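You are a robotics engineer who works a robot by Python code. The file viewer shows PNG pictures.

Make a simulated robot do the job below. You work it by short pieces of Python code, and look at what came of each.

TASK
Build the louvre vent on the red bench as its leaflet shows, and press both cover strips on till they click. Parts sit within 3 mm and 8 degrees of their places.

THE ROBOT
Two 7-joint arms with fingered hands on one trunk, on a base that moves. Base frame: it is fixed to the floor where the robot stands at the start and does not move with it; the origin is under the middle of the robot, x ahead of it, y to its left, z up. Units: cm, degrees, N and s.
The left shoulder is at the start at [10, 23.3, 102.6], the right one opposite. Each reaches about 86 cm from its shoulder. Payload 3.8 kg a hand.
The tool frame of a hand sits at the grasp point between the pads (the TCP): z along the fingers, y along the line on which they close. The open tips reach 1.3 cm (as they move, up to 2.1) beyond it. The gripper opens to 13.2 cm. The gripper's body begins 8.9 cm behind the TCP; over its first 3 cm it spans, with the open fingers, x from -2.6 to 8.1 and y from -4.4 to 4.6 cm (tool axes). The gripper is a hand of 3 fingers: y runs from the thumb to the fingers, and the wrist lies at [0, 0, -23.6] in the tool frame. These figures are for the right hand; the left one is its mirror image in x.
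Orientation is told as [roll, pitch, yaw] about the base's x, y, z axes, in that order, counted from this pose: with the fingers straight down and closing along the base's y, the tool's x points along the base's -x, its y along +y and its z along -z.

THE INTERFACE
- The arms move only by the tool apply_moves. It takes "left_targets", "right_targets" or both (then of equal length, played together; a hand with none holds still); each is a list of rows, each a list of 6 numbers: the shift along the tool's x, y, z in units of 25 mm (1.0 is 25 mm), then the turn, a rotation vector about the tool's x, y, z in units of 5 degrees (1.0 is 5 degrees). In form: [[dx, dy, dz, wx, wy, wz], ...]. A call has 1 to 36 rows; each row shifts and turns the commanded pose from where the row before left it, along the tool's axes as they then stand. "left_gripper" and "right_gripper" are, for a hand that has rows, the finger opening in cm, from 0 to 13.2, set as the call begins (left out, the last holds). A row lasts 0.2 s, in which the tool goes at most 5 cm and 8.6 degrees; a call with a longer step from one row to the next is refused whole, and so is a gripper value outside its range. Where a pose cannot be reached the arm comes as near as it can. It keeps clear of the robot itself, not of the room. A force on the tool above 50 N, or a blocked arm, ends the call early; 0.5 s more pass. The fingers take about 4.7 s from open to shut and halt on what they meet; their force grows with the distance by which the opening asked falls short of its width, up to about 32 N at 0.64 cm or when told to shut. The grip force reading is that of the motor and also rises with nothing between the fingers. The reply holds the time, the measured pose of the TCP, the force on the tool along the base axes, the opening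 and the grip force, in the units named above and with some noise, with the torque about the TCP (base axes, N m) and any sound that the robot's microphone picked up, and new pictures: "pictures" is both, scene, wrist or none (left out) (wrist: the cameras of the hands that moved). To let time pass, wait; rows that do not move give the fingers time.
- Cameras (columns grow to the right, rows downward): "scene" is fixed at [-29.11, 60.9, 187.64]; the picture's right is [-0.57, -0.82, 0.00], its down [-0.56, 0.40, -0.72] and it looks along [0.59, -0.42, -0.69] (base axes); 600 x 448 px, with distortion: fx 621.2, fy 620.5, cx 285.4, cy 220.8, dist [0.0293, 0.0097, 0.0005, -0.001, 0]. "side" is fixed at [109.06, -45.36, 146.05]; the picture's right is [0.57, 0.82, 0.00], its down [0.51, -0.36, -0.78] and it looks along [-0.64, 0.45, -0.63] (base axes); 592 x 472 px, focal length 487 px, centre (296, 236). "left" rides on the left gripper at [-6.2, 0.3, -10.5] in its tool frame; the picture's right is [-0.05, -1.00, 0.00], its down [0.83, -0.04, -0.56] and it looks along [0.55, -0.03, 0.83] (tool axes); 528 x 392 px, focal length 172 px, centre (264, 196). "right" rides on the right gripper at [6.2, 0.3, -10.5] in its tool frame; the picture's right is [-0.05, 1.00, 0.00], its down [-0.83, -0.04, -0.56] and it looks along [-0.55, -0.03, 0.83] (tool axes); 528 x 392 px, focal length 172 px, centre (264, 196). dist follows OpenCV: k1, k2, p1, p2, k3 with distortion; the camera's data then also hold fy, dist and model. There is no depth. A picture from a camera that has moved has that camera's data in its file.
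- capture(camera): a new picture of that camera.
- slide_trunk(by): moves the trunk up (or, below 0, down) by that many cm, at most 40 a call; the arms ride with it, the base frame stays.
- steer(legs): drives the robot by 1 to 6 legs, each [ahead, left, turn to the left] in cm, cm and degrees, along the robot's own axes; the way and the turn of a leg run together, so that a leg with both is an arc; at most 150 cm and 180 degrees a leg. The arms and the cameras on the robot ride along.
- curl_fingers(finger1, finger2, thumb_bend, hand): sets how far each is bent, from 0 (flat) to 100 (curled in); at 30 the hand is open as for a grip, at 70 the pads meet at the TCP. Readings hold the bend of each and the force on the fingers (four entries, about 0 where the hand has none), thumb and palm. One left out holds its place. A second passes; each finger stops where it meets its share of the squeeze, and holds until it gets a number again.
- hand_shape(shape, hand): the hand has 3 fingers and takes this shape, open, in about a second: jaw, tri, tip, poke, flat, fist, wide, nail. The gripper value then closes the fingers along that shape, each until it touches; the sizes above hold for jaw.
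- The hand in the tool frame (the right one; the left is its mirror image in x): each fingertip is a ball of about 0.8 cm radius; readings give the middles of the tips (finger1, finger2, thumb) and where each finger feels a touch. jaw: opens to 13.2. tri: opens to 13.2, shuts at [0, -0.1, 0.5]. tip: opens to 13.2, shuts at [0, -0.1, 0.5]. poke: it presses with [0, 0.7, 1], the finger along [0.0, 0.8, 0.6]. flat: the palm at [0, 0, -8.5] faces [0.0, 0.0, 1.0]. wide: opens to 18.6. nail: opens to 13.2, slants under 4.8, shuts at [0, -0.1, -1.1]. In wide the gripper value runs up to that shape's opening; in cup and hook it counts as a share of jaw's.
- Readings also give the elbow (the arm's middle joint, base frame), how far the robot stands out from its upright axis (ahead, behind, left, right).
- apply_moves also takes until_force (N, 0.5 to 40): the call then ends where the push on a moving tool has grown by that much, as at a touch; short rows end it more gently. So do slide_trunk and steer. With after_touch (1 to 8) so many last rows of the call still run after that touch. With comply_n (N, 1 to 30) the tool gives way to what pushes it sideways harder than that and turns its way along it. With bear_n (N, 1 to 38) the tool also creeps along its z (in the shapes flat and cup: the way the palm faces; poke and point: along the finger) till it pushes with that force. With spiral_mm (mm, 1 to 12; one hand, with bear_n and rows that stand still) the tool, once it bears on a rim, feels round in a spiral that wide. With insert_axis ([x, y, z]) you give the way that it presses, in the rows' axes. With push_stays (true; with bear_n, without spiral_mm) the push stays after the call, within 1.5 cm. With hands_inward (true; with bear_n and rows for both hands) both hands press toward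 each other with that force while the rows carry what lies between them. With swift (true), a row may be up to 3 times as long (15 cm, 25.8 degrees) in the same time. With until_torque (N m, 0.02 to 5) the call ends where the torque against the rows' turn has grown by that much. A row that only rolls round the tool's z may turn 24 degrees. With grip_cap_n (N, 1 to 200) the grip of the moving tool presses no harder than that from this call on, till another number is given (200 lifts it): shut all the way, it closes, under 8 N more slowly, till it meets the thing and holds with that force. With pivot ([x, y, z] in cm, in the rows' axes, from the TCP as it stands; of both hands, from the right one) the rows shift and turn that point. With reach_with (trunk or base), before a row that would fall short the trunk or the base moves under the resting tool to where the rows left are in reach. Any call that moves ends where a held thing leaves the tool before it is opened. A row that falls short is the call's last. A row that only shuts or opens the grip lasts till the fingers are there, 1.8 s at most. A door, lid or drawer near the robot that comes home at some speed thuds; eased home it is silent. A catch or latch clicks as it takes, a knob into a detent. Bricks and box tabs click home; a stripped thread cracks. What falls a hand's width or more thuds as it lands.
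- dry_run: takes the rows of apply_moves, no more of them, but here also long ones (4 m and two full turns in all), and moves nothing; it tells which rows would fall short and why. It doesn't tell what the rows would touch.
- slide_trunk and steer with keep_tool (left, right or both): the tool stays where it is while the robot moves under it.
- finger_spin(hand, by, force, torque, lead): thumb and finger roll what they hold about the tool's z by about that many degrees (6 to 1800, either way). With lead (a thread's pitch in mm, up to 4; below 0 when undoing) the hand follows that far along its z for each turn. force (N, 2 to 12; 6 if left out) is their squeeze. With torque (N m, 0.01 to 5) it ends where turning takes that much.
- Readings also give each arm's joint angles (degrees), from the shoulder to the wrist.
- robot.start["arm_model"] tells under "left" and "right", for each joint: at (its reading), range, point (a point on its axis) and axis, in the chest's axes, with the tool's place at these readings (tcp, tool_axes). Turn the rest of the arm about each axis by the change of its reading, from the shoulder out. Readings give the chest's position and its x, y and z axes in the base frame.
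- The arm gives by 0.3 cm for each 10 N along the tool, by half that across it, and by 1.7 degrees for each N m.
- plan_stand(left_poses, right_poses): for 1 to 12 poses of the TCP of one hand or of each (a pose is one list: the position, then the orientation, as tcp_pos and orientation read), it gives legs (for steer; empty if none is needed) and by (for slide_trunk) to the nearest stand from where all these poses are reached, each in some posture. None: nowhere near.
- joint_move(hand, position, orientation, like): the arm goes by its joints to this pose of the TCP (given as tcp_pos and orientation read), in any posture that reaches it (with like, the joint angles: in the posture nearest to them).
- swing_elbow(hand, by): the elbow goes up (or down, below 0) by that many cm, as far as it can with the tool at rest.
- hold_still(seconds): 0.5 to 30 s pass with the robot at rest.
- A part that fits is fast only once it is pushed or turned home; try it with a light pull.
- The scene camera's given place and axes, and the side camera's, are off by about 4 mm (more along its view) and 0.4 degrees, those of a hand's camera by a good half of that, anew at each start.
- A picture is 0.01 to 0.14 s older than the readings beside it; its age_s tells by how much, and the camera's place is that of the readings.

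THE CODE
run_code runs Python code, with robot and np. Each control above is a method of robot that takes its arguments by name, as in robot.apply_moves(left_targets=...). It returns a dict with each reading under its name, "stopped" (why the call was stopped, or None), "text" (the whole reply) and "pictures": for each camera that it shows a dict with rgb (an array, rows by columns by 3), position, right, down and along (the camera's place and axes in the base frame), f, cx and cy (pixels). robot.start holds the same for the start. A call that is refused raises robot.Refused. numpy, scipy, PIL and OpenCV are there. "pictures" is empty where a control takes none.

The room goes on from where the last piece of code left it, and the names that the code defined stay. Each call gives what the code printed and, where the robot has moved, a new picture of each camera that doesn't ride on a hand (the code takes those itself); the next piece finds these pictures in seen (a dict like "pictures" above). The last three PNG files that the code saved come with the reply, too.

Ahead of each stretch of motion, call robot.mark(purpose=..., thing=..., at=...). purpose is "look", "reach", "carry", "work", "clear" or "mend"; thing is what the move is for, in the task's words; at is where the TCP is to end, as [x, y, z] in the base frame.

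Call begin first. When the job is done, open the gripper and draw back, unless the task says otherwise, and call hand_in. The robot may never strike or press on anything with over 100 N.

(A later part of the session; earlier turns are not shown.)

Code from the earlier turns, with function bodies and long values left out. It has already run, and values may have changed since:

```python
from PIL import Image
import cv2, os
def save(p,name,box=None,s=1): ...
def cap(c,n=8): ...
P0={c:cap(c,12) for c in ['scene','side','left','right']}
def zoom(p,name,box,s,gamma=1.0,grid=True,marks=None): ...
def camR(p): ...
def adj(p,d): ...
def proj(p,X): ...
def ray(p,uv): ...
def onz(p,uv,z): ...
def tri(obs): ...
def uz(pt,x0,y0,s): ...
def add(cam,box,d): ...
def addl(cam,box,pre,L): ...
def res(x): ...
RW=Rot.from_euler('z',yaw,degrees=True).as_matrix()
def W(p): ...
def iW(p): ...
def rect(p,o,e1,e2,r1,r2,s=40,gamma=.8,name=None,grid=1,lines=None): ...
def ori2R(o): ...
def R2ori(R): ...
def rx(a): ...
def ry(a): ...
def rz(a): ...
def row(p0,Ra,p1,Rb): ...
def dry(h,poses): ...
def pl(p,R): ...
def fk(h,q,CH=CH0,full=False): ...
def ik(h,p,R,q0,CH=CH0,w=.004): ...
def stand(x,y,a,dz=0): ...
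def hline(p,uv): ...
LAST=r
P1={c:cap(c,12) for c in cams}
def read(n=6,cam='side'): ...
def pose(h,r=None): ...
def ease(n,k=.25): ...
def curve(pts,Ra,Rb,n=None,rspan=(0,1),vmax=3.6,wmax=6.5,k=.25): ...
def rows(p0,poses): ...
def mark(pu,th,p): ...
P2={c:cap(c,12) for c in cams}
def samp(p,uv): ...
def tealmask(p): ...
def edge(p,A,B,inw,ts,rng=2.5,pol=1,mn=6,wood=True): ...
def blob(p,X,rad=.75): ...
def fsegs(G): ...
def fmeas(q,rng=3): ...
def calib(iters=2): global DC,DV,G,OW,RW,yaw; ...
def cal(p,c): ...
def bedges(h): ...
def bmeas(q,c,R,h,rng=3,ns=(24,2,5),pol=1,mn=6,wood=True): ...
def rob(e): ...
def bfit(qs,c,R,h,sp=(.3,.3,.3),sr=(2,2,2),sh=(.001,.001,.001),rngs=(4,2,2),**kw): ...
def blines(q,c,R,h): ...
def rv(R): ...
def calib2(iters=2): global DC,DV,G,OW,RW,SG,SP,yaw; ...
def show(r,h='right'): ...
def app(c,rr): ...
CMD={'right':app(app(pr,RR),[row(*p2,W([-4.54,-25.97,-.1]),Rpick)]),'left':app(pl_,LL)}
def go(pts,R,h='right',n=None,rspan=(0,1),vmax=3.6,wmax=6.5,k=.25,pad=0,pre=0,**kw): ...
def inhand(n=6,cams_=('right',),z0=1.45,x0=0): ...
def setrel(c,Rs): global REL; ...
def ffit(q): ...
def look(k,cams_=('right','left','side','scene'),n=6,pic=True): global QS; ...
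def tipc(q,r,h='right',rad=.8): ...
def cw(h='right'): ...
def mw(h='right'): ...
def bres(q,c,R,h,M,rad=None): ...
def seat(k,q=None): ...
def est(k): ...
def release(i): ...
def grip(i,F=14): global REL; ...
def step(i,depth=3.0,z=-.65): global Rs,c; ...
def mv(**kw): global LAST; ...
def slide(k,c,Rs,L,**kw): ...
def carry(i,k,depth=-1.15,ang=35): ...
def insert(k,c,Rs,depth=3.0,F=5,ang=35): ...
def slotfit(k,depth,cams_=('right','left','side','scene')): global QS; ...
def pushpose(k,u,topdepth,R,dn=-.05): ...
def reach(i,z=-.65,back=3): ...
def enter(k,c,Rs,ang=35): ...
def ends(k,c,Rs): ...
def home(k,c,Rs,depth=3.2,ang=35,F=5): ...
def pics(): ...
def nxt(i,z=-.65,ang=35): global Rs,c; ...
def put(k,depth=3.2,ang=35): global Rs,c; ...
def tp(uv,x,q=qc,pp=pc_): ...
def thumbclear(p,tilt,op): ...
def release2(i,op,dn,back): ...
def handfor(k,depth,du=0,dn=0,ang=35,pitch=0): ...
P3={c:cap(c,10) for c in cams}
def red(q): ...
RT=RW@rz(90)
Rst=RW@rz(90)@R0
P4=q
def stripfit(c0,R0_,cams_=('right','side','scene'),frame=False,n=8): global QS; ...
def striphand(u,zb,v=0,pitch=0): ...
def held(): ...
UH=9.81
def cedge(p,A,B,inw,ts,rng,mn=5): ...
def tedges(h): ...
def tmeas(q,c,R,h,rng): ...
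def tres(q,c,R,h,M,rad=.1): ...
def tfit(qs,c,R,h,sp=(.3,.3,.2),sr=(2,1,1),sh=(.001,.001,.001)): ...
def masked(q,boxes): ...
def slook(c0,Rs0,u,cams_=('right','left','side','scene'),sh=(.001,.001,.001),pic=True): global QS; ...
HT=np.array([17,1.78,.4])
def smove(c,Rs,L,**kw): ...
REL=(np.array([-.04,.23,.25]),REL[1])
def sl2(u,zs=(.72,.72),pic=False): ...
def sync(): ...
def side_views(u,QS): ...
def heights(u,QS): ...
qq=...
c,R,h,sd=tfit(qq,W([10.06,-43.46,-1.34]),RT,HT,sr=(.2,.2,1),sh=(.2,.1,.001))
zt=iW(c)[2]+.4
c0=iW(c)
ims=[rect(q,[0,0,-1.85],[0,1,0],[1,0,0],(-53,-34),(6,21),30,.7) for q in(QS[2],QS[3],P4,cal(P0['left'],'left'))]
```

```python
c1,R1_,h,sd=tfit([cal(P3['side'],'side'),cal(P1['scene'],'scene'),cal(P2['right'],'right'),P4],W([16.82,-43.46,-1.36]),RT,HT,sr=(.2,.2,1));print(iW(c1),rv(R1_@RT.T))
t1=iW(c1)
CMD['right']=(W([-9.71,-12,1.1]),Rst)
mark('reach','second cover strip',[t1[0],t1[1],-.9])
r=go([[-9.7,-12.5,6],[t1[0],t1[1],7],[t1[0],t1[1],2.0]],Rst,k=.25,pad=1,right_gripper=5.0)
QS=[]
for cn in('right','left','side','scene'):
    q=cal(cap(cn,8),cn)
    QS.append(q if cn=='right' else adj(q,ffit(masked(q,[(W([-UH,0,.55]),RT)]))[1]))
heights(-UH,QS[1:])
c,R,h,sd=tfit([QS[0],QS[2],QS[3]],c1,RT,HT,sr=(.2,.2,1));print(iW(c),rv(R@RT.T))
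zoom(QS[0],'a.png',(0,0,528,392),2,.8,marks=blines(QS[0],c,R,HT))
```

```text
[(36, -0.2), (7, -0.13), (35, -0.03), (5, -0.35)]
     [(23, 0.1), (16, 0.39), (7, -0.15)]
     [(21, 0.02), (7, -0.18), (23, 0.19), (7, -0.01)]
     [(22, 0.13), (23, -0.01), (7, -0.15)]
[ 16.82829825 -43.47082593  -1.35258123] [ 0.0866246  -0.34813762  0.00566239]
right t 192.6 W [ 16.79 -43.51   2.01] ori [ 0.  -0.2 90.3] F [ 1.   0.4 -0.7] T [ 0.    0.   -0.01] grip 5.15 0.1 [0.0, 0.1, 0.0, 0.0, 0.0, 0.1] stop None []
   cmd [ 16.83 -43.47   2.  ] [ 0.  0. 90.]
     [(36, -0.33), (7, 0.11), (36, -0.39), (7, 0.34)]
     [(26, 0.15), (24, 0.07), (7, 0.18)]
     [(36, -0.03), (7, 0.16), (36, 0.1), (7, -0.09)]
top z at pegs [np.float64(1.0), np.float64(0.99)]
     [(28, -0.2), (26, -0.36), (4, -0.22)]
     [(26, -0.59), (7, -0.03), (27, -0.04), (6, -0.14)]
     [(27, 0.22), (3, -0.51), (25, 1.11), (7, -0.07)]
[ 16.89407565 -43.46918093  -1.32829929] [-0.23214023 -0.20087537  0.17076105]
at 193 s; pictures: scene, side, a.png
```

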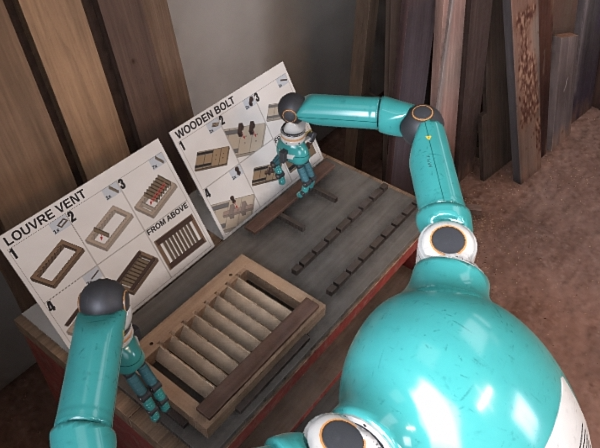

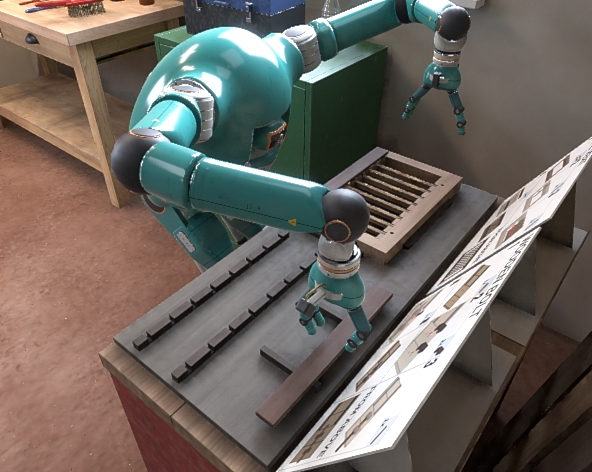

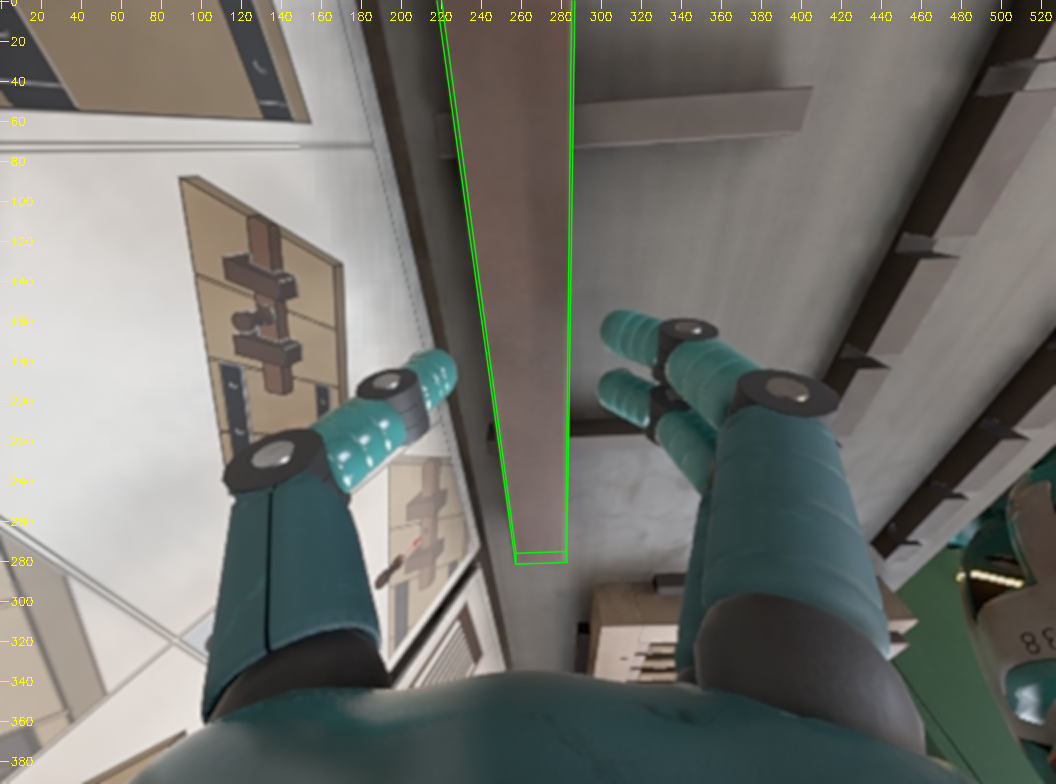

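```python
PLACED=[(W([-UH,0,.55]),RT)]
r=go([[16.86,-43.55,-.9]],Rst,n=4,pad=1)
d=np.array([16.85,-43.47,-.95])-mw();d[abs(d)<.12]=0;print(d)
r=go([cw()+d*.7],Rst,n=1,pad=4,right_gripper=0,grip_cap_n=14);print(r['right_fingertips'],[l for l in LAST['text'].split('\n') if 'touch' in l])
qq=[cal(cap(cn,6),cn) for cn in('right','side','scene')]
c,Rs,h,sd=tfit(qq,c1,RT,HT,sr=(.5,1,1));print(iW(c),RW.T@rv(Rs@RT.T));setrel(c,Rs);print(REL[0])
if 2.8<r['right_grip_width']<3.7 and not r['stopped']:
    mark('carry','second cover strip',striphand(UH,.7)[0])
    p1,R1=striphand(UH,2.0);p0=cw();Ra=CMD['right'][1]
    up=[(W(p0+[0,0,z]),Ra) for z in(.3,1.1,2.2,3.4)]
    pts=np.array([W(p) for p in[p0+[0,0,3.4],p0+[0,0,6.8],p1+[0,-1,3.5],p1]])
    cv=curve(pts,Ra,R1,400,k=1e-6);n=18;v=np.minimum(3.6,np.minimum(1.3+.6*np.arange(n),.25+.6*np.arange(n)[::-1]));f=np.cumsum(v)/v.sum()
    r=mv(right_targets=rows(CMD['right'],up+[cv[max(0,int(round(x*400))-1)] for x in f])+[[0]*6]*2)
    c,Rs=slook(*held(),UH)
```

```text
right t 193.8 W [ 16.72 -43.55  -1.06] ori [ 0.  -0.2 90.3] F [-0.2 -1.2 -0.1] T [0.03 0.01 0.01] grip 5.15 0.2 [0.0, 0.0, 0.1, 0.0, 0.1, 0.0] stop None []
   cmd [ 16.86 -43.55  -0.9 ] [ 0.  0. 90.]
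[0.1314104 0.        0.       ]
right t 196.0 W [ 16.88 -43.65  -1.08] ori [ 0.  -0.2 90.3] F [-0.7  0.   0. ] T [ 0.   -0.02  0.01] grip 3.19 13.8 [7.1, 6.3, 0.1, 0.0, 13.3, 0.0] stop None []
   cmd [ 16.95 -43.55  -0.9 ] [ 0.  0. 90.]
[[1.2, 2.29, 0.47], [-1.17, 2.34, 0.52], [-0.02, -2.54, 0.41]] ['right_touch: [[1.21, 1.71, 0.52], [-1.18, 1.72, 0.51], [0.03, -1.84, 0.35]]']
     [(24, -0.32), (21, -0.42), (5, 0.24)]
     [(27, -0.17), (7, -0.02), (19, -0.07), (5, -0.38)]
     [(21, 0.12), (3, -0.33), (24, 1.06), (7, -0.11)]
[ 16.83482474 -43.48329781  -1.29795585] [-0.1175079  -1.10721782  0.20880933]
[-0.16207677  0.04159685  0.21398255]
right t 200.9 W [ 9.75 -0.11  2.55] ori [ 1.1 -0.6 90.1] F [ 0.5 -0.  -0.9] T [-0.03 -0.    0.01] grip 3.19 13.8 [6.8, 6.2, 0.0, 0.1, 13.2, 0.0] stop None []
   cmd [ 9.86 -0.16  2.61] [ 1.1 -0.3 90.1]
   right [ 0.    0.03 -0.01 -0.01 -0.   -0.  ] 10
   left [ 0.   -0.02 -0.06 -0.06  0.   -0.01] 52
   side [-0.    0.01 -0.01  0.01  0.01 -0.03] 39
   scene [-0.01  0.01 -0.04 -0.   -0.02 -0.02] 39
     [(25, -0.42), (24, -0.31), (4, 0.27)]
     [(27, -0.14), (15, 0.05), (7, -0.17)]
     [(20, -0.06), (7, -0.07), (22, 0.1), (5, 0.13)]
     [(16, 0.22), (5, -0.06), (25, 0.01)]
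strip [9.81 0.11 2.29] rot u,v,z [ 0.93 -0.6   0.19] in hand [-0.21 -0.06  0.26] [0.02 0.01 0.01 0.44 0.05 0.04] [34.    3.56  0.8 ]
   peg -1 [0.05 0.13 1.7 ]
   peg 1 [-0.03  0.13  2.09]
at 201 s; pictures: scene, side, a.png, b.png, c.png
```

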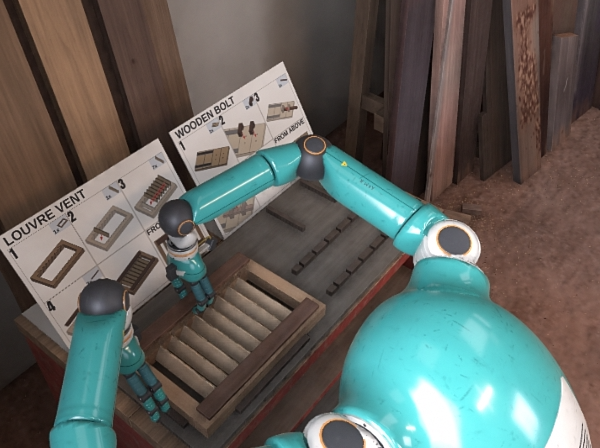

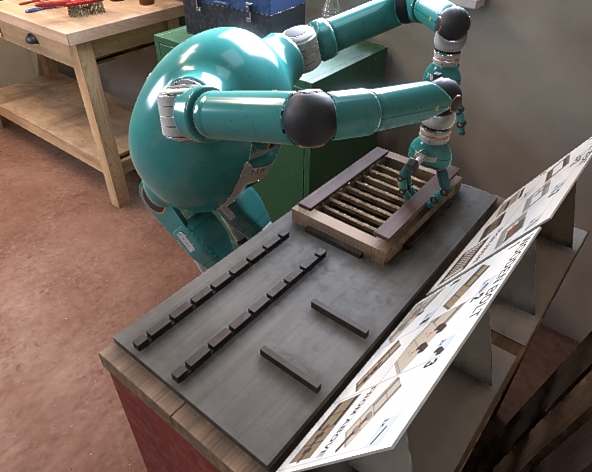

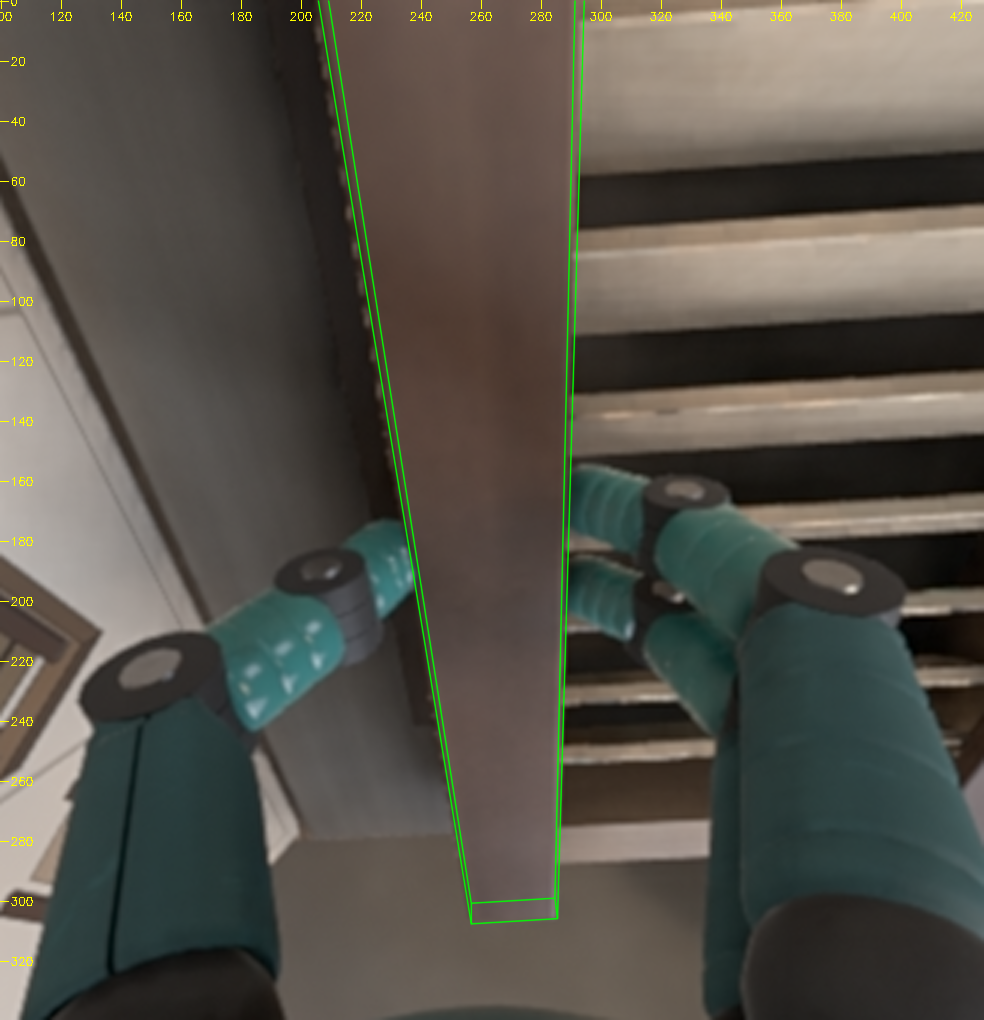

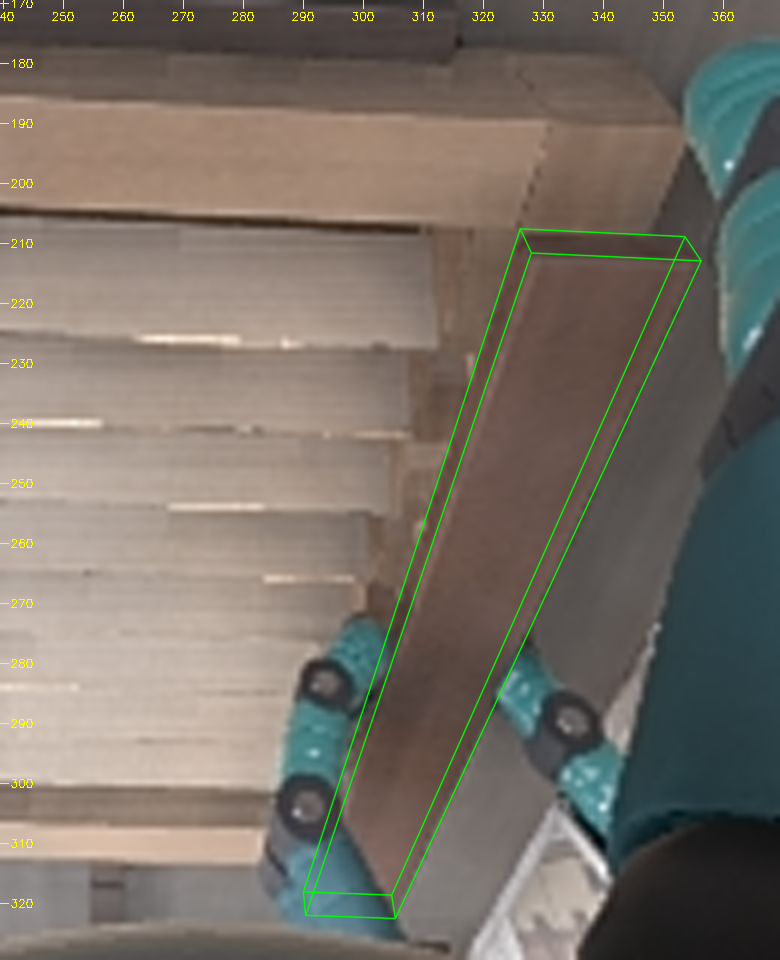

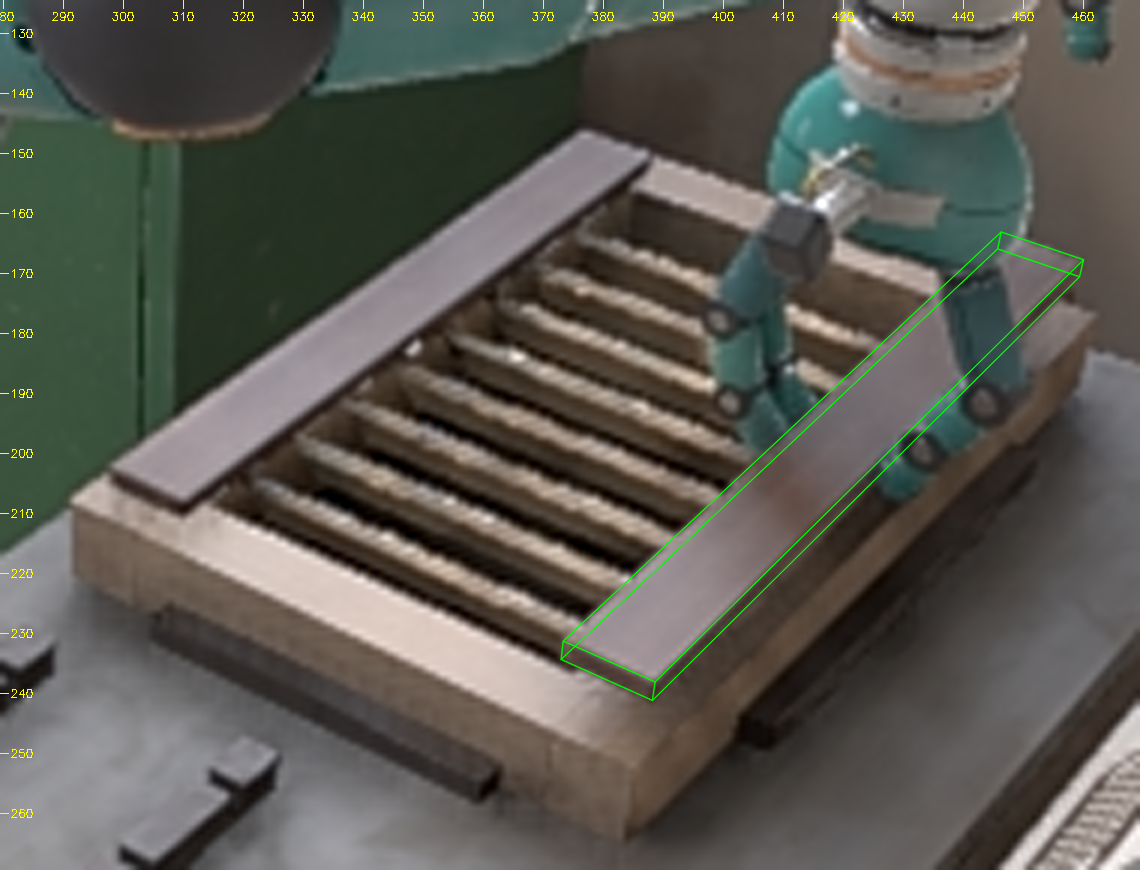

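```python
r=smove(c,Rs,[(UH+.03,z,.01) for z in(1.75,1.55,1.5,1.5)])
c,Rs=slook(*held(),UH,pic=False)
r=smove(c,Rs,[(UH+.03,z,.01) for z in(1.42,1.3,1.15,1.0,.85,.72)],until_force=3)
c,Rs=slook(*held(),UH)
```

```text
right t 201.9 W [ 9.98 -0.16  2.23] ori [ 1.7  0.4 90.3] F [-0.3  0.5 -1.2] T [0.02 0.05 0.07] grip 3.19 14.1 [6.9, 6.1, 0.0, 0.2, 13.3, 0.1] stop None []
   cmd [ 9.89 -0.25  2.22] [ 1.7  0.6 89.9]
   right [ 0.    0.05 -0.01 -0.02  0.    0.  ] 10
   left [ 0.   -0.03 -0.06 -0.06  0.01 -0.01] 53
   side [ 0.01  0.01 -0.01 -0.    0.02  0.01] 37
   scene [-0.01  0.01 -0.04 -0.   -0.02 -0.02] 39
     [(23, 0.12), (23, -0.25), (2, 1.35)]
     [(26, -0.39), (15, 0.19), (7, -0.93)]
     [(20, -0.17), (7, -0.22), (22, 0.32), (4, 0.4)]
     [(16, -0.02), (5, -0.09), (26, -0.04)]
strip [ 9.98 -0.03  1.88] rot u,v,z [-0.28 -0.85  0.2 ] in hand [-0.13 -0.01  0.34] [0.03 0.01 0.01 0.5  0.07 0.04] [34.    3.56  0.8 ]
   peg -1 [ 0.23 -0.03  1.54]
   peg 1 [ 0.14 -0.03  1.42]
right t 203.8 W [ 9.73 -0.29  1.58] ori [ 2.3  0.2 89.6] F [ 0.4  1.4 -1.7] T [0.   0.   0.06] grip 3.19 14.0 [6.6, 6.3, 0.0, 0.1, 13.4, 0.0] stop stopped in row 6 (right hand): the force on the tool changed by as much as was asked; the commanded pose now lies on the row's line, as far along as the tool got ["stopped in row 6 (right hand): the force on the tool changed by as much as was asked; the commanded pose now lies on the row's line, as far along as the tool got"]
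   cmd [ 9.76 -0.22  1.58] [ 2.6  0.3 89.7]
   right [ 0.    0.06 -0.02 -0.02  0.01  0.01] 9
   left [ 0.   -0.03 -0.06 -0.06  0.   -0.  ] 52
   side [ 0.    0.01 -0.01 -0.    0.02 -0.01] 34
   scene [-0.01  0.01 -0.04 -0.   -0.02 -0.03] 38
     [(24, 0.22), (22, -0.17), (3, 0.96)]
     [(27, -0.38), (15, 0.23), (7, -0.27)]
     [(20, -0.06), (7, -0.24), (22, 0.24), (4, 0.24)]
     [(18, -0.05), (7, 0.02), (24, 0.03)]
strip [ 9.84 -0.04  1.28] rot u,v,z [ 0.1  -0.42  0.04] in hand [-0.26 -0.12  0.29] [0.03 0.01 0.01 0.48 0.07 0.04] [34.    3.56  0.8 ]
   peg -1 [ 0.05 -0.03  0.86]
   peg 1 [ 0.03 -0.03  0.91]
at 204 s; pictures: scene, side, a.png, b.png, c.png
```

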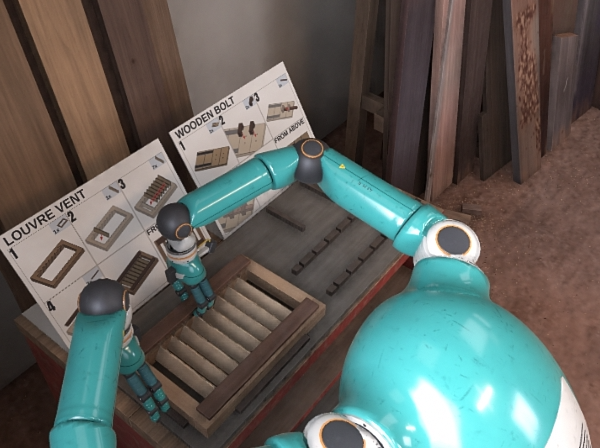

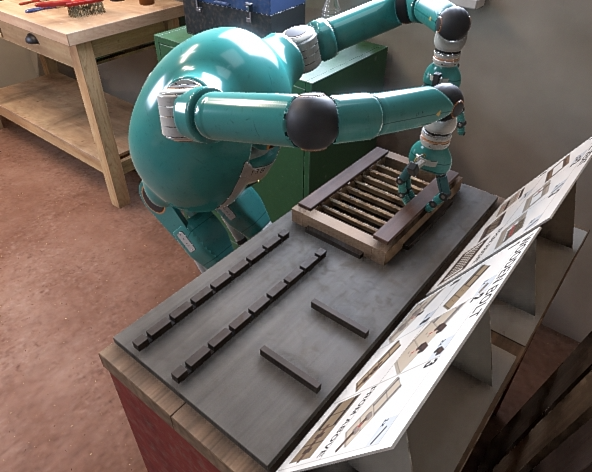

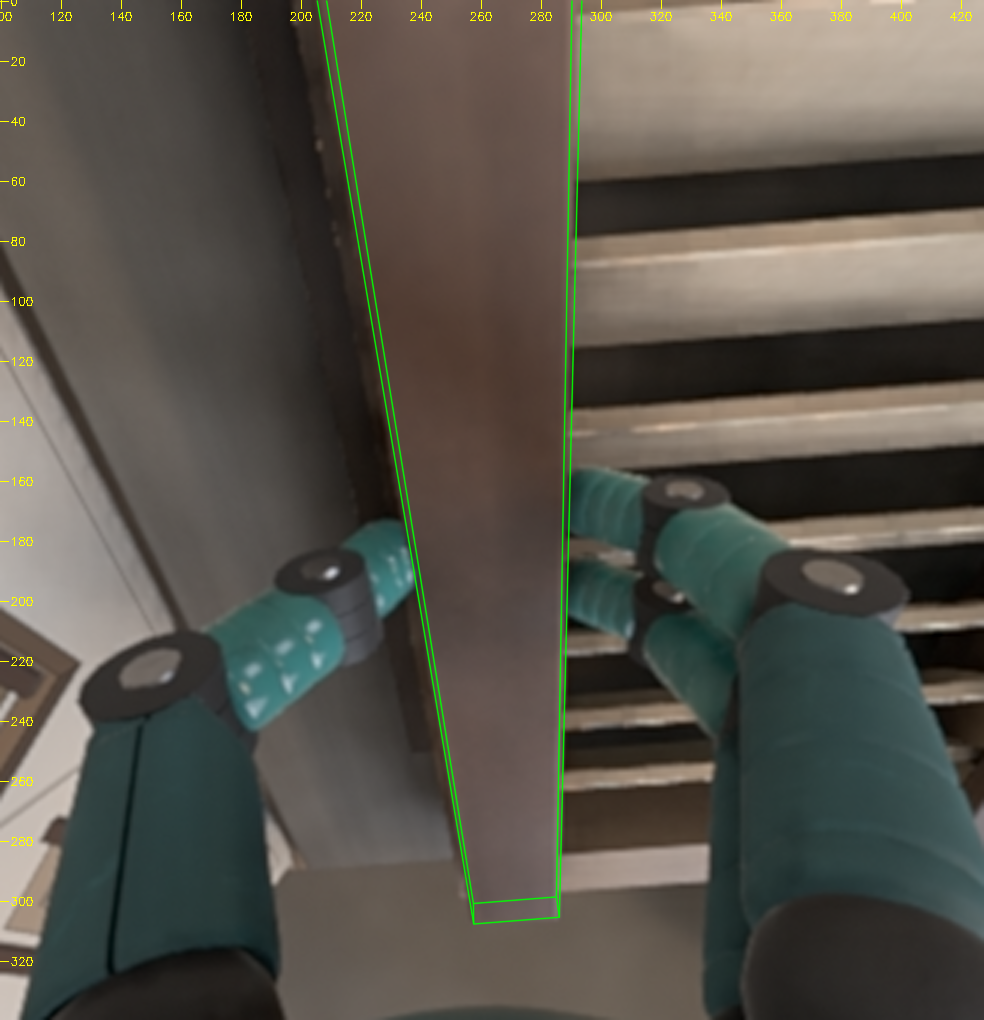

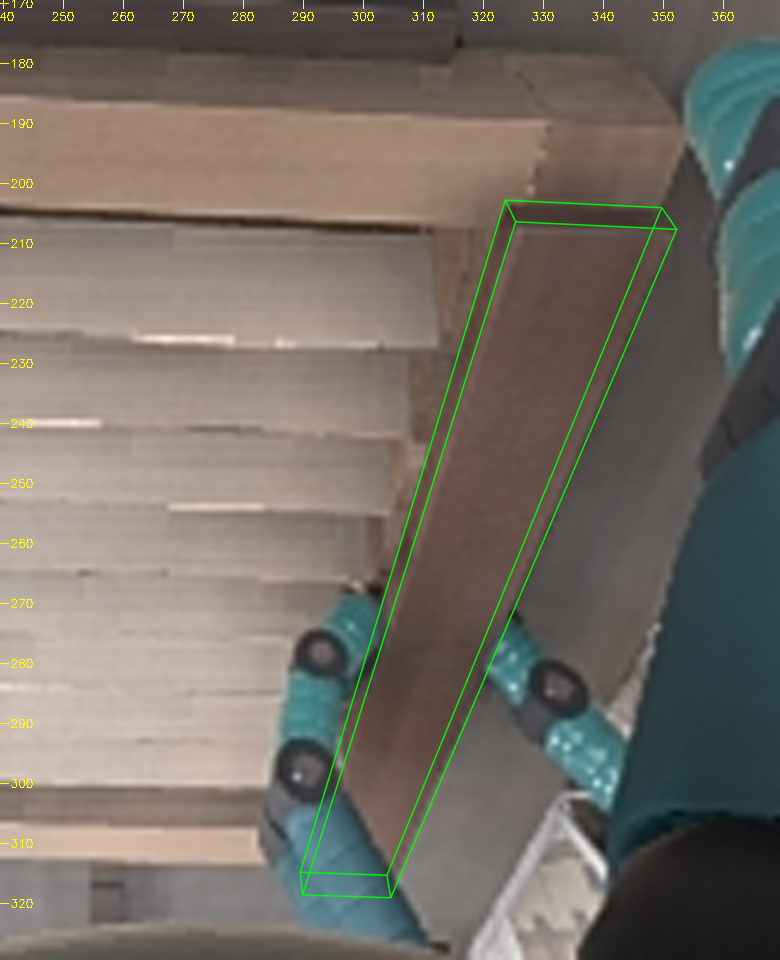

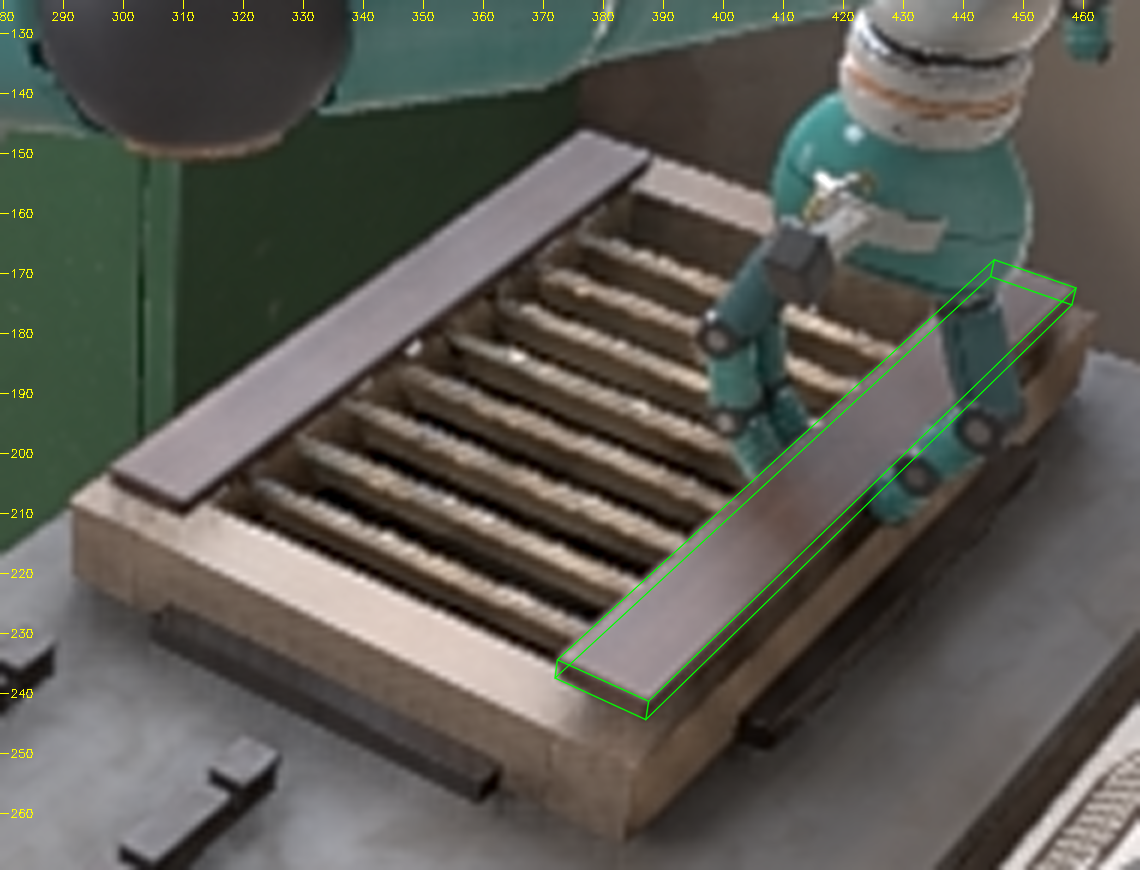

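```python
p=cw();mark('clear','second cover strip',p+[0,0,2.3])
r=go([p+[0,0,2.3]],Rst,n=3,pre=3,right_gripper=4.8)
c,Rs=sl2(UH,(.45,.45),pic=True)
```

```text
right t 206.2 W [ 9.76 -0.03  3.97] ori [-0.2 -0.2 90.3] F [-0.2 -0.7 -0.2] T [ 0.03 -0.03 -0.01] grip 4.77 0.0 [0.0, 0.2, 0.0, 0.0, 0.0, 0.0] stop None []
   cmd [ 9.76 -0.22  3.88] [ 0.  0. 90.]
   right [ 0.    0.07 -0.01 -0.03 -0.    0.  ] 14
   left [ 0.   -0.02 -0.06 -0.06  0.   -0.02] 51
   side [-0.    0.02 -0.02  0.    0.03 -0.03] 39
   scene [-0.01  0.01 -0.04 -0.   -0.02 -0.03] 38
     [(28, -0.05), (28, -0.08), (6, 0.18)]
     [(36, -0.12), (2, 0.25), (21, 0.04), (7, -0.04)]
     [(22, 0.1), (7, -0.13), (32, -0.06), (1, 0.29)]
     [(22, 0.21), (7, 0.22), (25, 0.06)]
strip [ 9.77 -0.04  0.66] rot u,v,z [-0.13 -1.18  0.05] in hand [0.02 0.01 3.31] [0.02 0.01 0.01 0.43 0.05 0.04] [34.    3.56  0.8 ]
   peg -1 [-0.   -0.04  0.29]
   peg 1 [-0.03 -0.04  0.23]
at 206 s; pictures: scene, side, a.png, b.png, c.png
```

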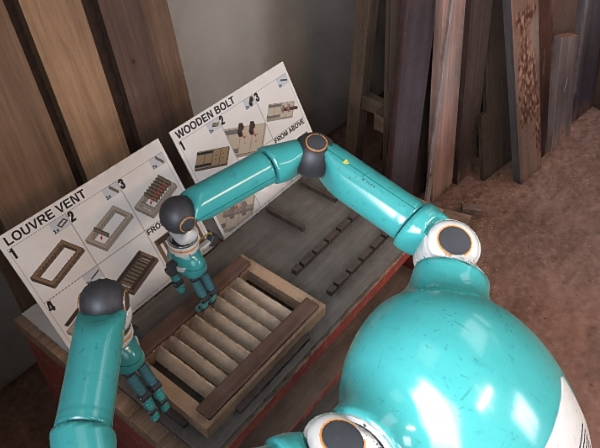

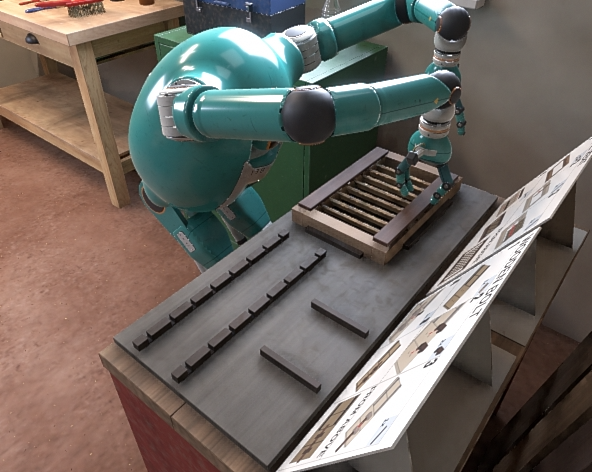

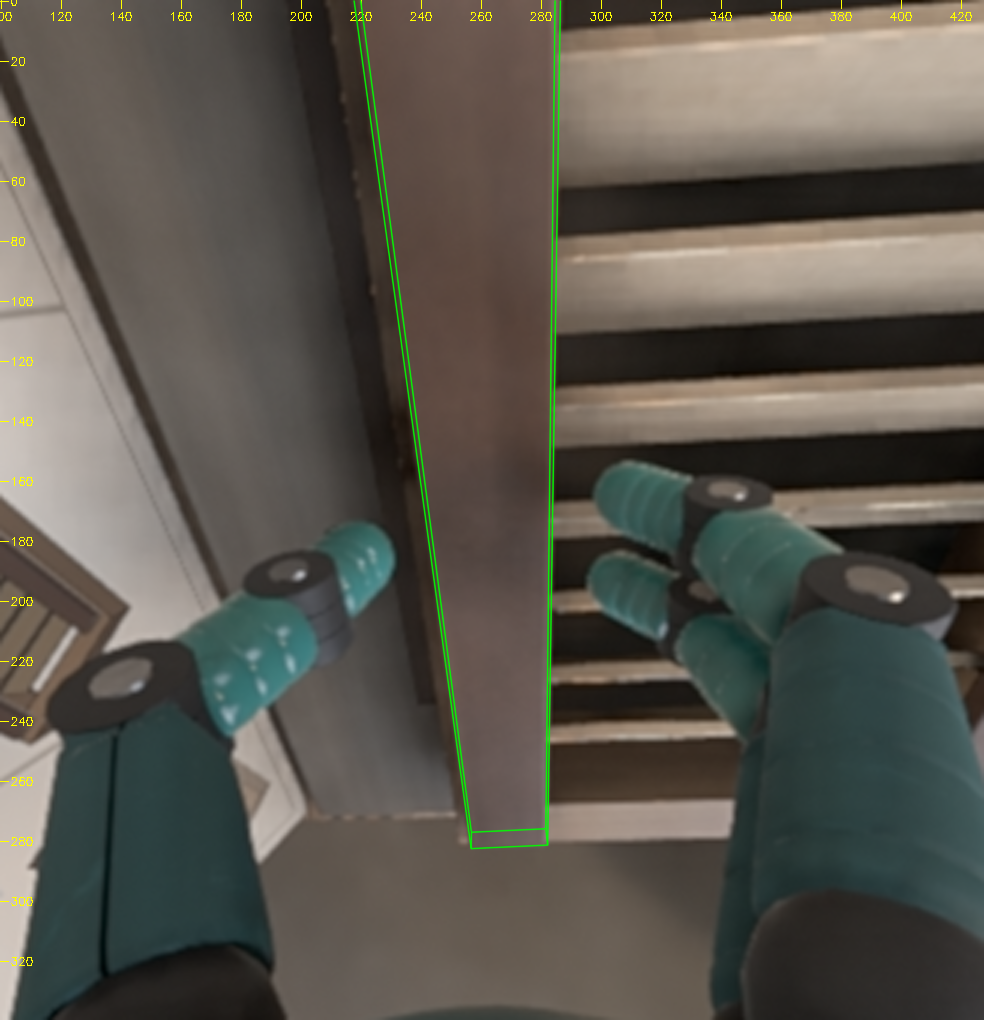

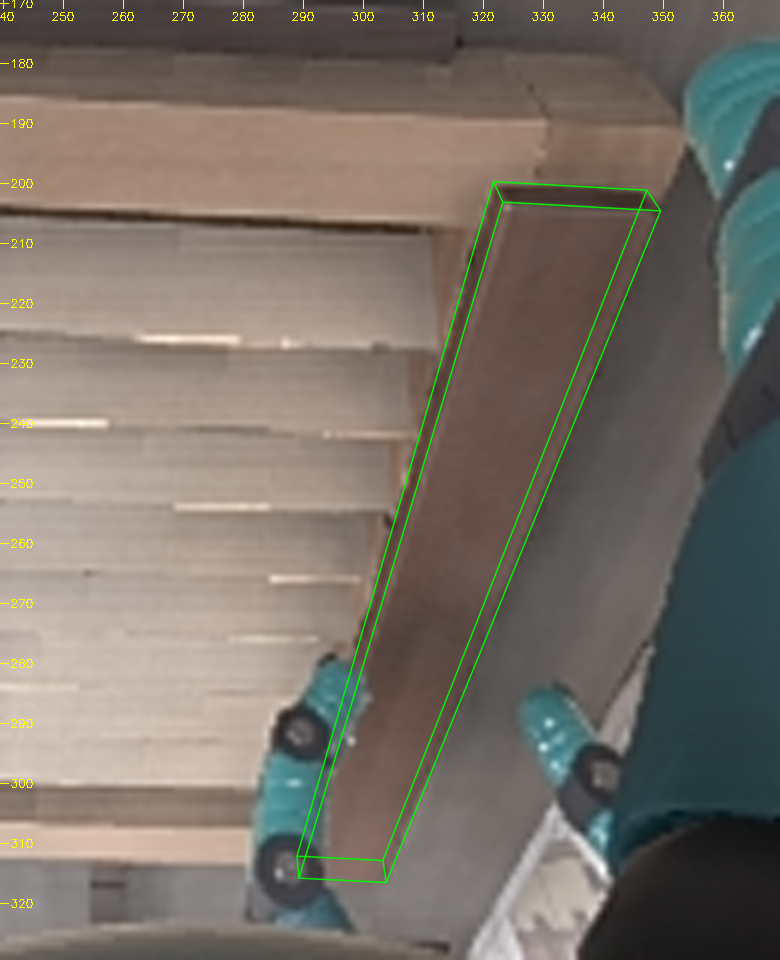

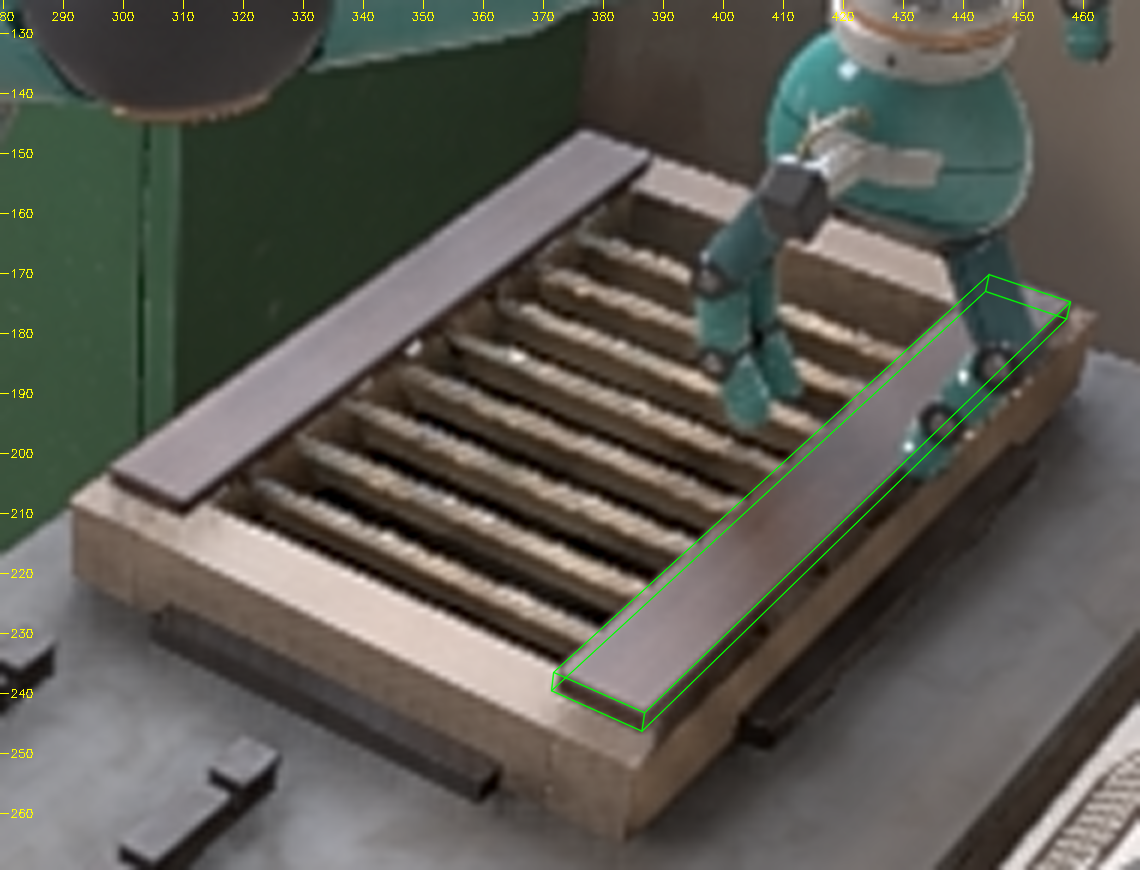

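```python
mark('work','second cover strip',[UH,12,2.0])
r=go([[UH+.1,12,4.3],[UH+.1,12,3.0]],Rst,n=9,right_gripper=0,grip_cap_n=200)
r=go([[UH+.1,12,2.7]],Rst,n=2,pad=3,bear_n=28)
CMD['right']=(W([UH+.1,12,mw()[2]-1.2]),Rst)
mark('work','second cover strip',[UH,-12,2.0])
r=go([[UH+.1,12,5.2],[UH+.1,-12,5.0],[UH+.1,-12,3.1]],Rst,k=.3)
CMD['right']=(W([UH+.1,-12,mw()[2]]),Rst)
r=go([[UH+.1,-12,min(2.7,mw()[2]-.1)]],Rst,n=2,pad=4,bear_n=28)
CMD['right']=(W([UH+.1,-12,mw()[2]-1.1]),Rst)
c,Rs=sl2(UH,(.2,.2));heights(UH,QS[1:])
```

```text
right t 208.5 W [ 9.94 12.02  3.06] ori [-0.2 -0.2 90.3] F [0.5 0.2 0.7] T [ 0.01 -0.   -0.02] grip 0.0 21.3 [0.1, 0.0, 0.1, 0.1, 0.0, 0.0] stop None []
   cmd [ 9.91 12.    3.  ] [ 0.  0. 90.]
right t 209.7 W [ 9.71 12.08  2.03] ori [-0.3 -0.3 90.2] F [-6.  -3.1 23.9] T [-0.04 -0.03 -0.03] grip 0.0 31.7 [0.0, 0.0, 0.0, 0.1, 0.0, 0.0] stop None ['heard: snap']
   cmd [ 9.91 12.    2.7 ] [ 0.  0. 90.]
right t 212.4 W [  9.97 -11.92   3.02] ori [-0.2 -0.2 90.3] F [ 0.1 -0.1  1. ] T [ 0.02 -0.03  0.01] grip 0.05 23.6 [0.0, 0.1, 0.0, 0.0, 0.0, 0.1] stop None []
   cmd [  9.91 -12.     3.1 ] [ 0.  0. 90.]
right t 213.8 W [  9.7  -11.96   2.  ] ori [-0.6 -0.3 90.1] F [-5.1 -4.1 26.6] T [-0.21  0.01 -0.04] grip 0.53 3.1 [21.9, 12.2, 0.1, 0.1, 0.0, 0.0] stop None []
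   cmd [  9.91 -12.     2.7 ] [ 0.  0. 90.]
   right [ 0.07  0.07  0.01 -0.14 -0.04  0.09] 35
   left [ 0.   -0.03 -0.02 -0.01 -0.    0.01] 54
   side [-0.01  0.01 -0.01  0.01 -0.01 -0.01] 40
   scene [-0.01  0.01 -0.03  0.01 -0.01 -0.03] 38
     [(32, -0.48), (7, 0.05), (30, -0.07), (5, -0.91)]
     [(30, 0.27), (29, -0.28), (7, 1.17)]
     [(26, 0.02), (7, -0.25), (15, 0.02), (7, 0.21)]
     [(25, -0.11), (26, 0.09)]
strip [ 9.81 -0.12  0.61] rot u,v,z [ 0.12 -0.29  0.04] in hand [-11.83  -0.12   1.45] [0.01 0.01 0.02 0.48 0.08 0.04] [34.    3.56  0.8 ]
   peg -1 [ 0.01 -0.12  0.18]
   peg 1 [-0.01 -0.12  0.23]
     [(30, 0.21), (29, -0.17), (7, 0.48)]
     [(25, -0.04), (7, 0.07), (15, 0.09), (7, -0.07)]
     [(25, -0.14), (27, 0.15)]
top z at pegs [np.float64(0.98), np.float64(1.03)]
at 214 s; pictures: scene, side
```

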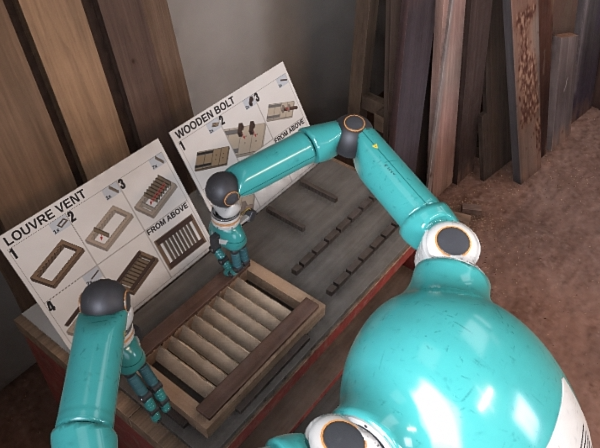

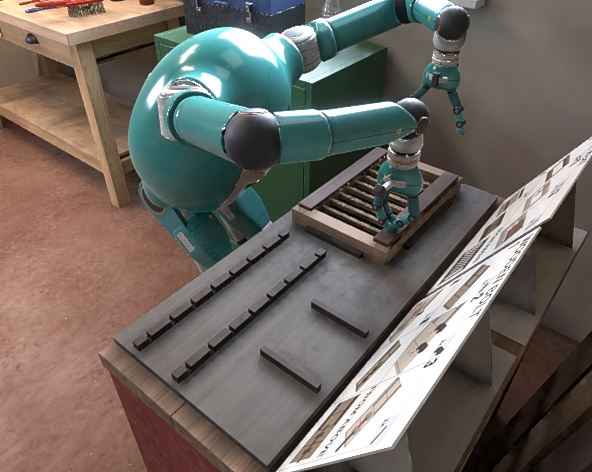

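```python
mark('clear','louvre vent',[4,-30,16])
RRr=rows(CMD['right'],curve([CMD['right'][0],W([UH,-12,11]),W([4,-30,16])],Rst,Rst,14,k=.2))
LLl=rows(CMD['left'],curve([CMD['left'][0],W([0,26,16])],CMD['left'][1],CMD['left'][1],14))
print(robot.dry_run(left_targets=LLl,right_targets=RRr)['text'].split('\n')[0])
r=mv(left_targets=LLl[:2],right_targets=RRr[:2])
r=mv(left_targets=LLl[2:],right_targets=RRr[2:],right_gripper=8)
PLACED=[(W([-UH,0,.55]),RT),(W([UH,0,.55]),RT)];QS=[]
for cn in('right','left','side','scene'):
    q=cal(cap(cn,8),cn);d=ffit(masked(q,PLACED))[1];QS.append(adj(q,d));print(cn,d.round(2))
for u in(-UH,UH):
    c,R,h,sd=tfit(QS,W([u,0,.6]),RT,HT);print(iW(c).round(2),(RW.T@rv(R@RT.T)).round(2));heights(u,QS)
print([seat(k,QS[1]) for k in range(8)])
zoom(QS[2],'a.png',(280,130,480,280),6,.8);zoom(QS[3],'b.png',(105,240,335,448),5,.7);zoom(QS[1],'c.png',(170,150,360,320),5,.9)
```

```text
every row is in reach
left t 214.7 W [-0.27 24.05  9.5 ] ori [ 0.1  0.  89.9] F [1.1 0.1 0.7] T [ 0.   -0.03  0.02] grip 13.21 0.0 [0.1, 0.0, 0.1, 0.1, 0.0, 0.0] stop None []
   cmd [-0.15 23.95  9.42] [ 0.   0.  89.9]
right t 214.7 W [  9.97 -12.16   2.52] ori [-0.1 -0.1 90.3] F [-0.8  0.1  0.3] T [-0.02  0.01 -0.07] grip 0.41 29.2 [0.0, 0.0, 0.0, 0.0, 0.0, 0.0] stop None []
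   cmd [  9.85 -12.13   2.55] [ 0.  0. 90.]
left t 217.4 W [-0.01 26.06 16.12] ori [ 0.1  0.  89.8] F [0.6 0.1 0.5] T [-0.05 -0.02  0.04] grip 13.21 0.0 [0.0, 0.1, 0.1, 0.0, 0.0, 0.1] stop None []
   cmd [ 0. 26. 16.] [ 0.   0.  89.9]
right t 217.4 W [  4.01 -29.98  15.89] ori [-0.1 -0.2 90.3] F [0.5 0.7 0.4] T [-0.01 -0.02  0.  ] grip 8.14 0.1 [0.0, 0.1, 0.0, 0.0, 0.0, 0.0] stop None []
   cmd [  4. -30.  16.] [ 0.  0. 90.]
right [ 0.03  0.04 -0.   -0.08  0.04 -0.03]
left [-0.04 -0.04 -0.05 -0.07 -0.04 -0.  ]
side [-0.02  0.02 -0.02  0.01 -0.02 -0.03]
scene [-0.01  0.01 -0.03  0.   -0.01 -0.02]
     [(34, -0.21), (26, -0.22), (7, 0.08)]
     [(36, 0.14), (7, -0.16), (36, 0.57), (7, 0.45)]
     [(29, 0.15), (7, 0.11), (23, 0.03), (7, -0.13)]
     [(36, 0.18), (7, 0.2), (36, 0.05), (7, -0.02)]
[-9.8   0.01  0.65] [ 0.06 -0.05  0.1 ]
     [(34, -0.17), (26, -0.22), (7, 0.11)]
     [(36, 0.16), (7, -0.18), (36, 0.6), (7, 0.49)]
     [(29, 0.17), (7, 0.08), (23, 0.01), (7, -0.1)]
     [(36, 0.22), (7, 0.17), (36, 0.04), (7, 0.03)]
top z at pegs [np.float64(1.03), np.float64(1.06)]
     [(32, 0.44), (7, 0.19), (35, 0.33), (4, 0.09)]
     [(36, 0.27), (7, -0.18), (36, 0.87), (7, 0.32)]
     [(36, 0.02), (7, -0.07), (36, 0.12), (7, 0.04)]
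     [(31, -0.1), (7, 0.19), (35, -0.02)]
[9.79 0.02 0.61] [ 0.04 -1.23 -0.05]
     [(31, 1.08), (7, 0.14), (35, 0.47), (4, 0.09)]
     [(36, 0.27), (7, -0.23), (36, 0.92), (7, 0.4)]
     [(36, -0.07), (7, -0.1), (36, 0.1), (7, 0.05)]
     [(31, -0.1), (7, 0.1), (35, 0.1)]
top z at pegs [np.float64(1.0), np.float64(1.02)]
[[0.48, 0.52], [0.56, 0.47], [0.55, 0.5], [0.44, 0.37], [0.58, 0.55], [0.47, 0.49], [0.65, 0.43], [0.45, 0.49]]
at 217 s; pictures: scene, side, a.png, b.png, c.png
```

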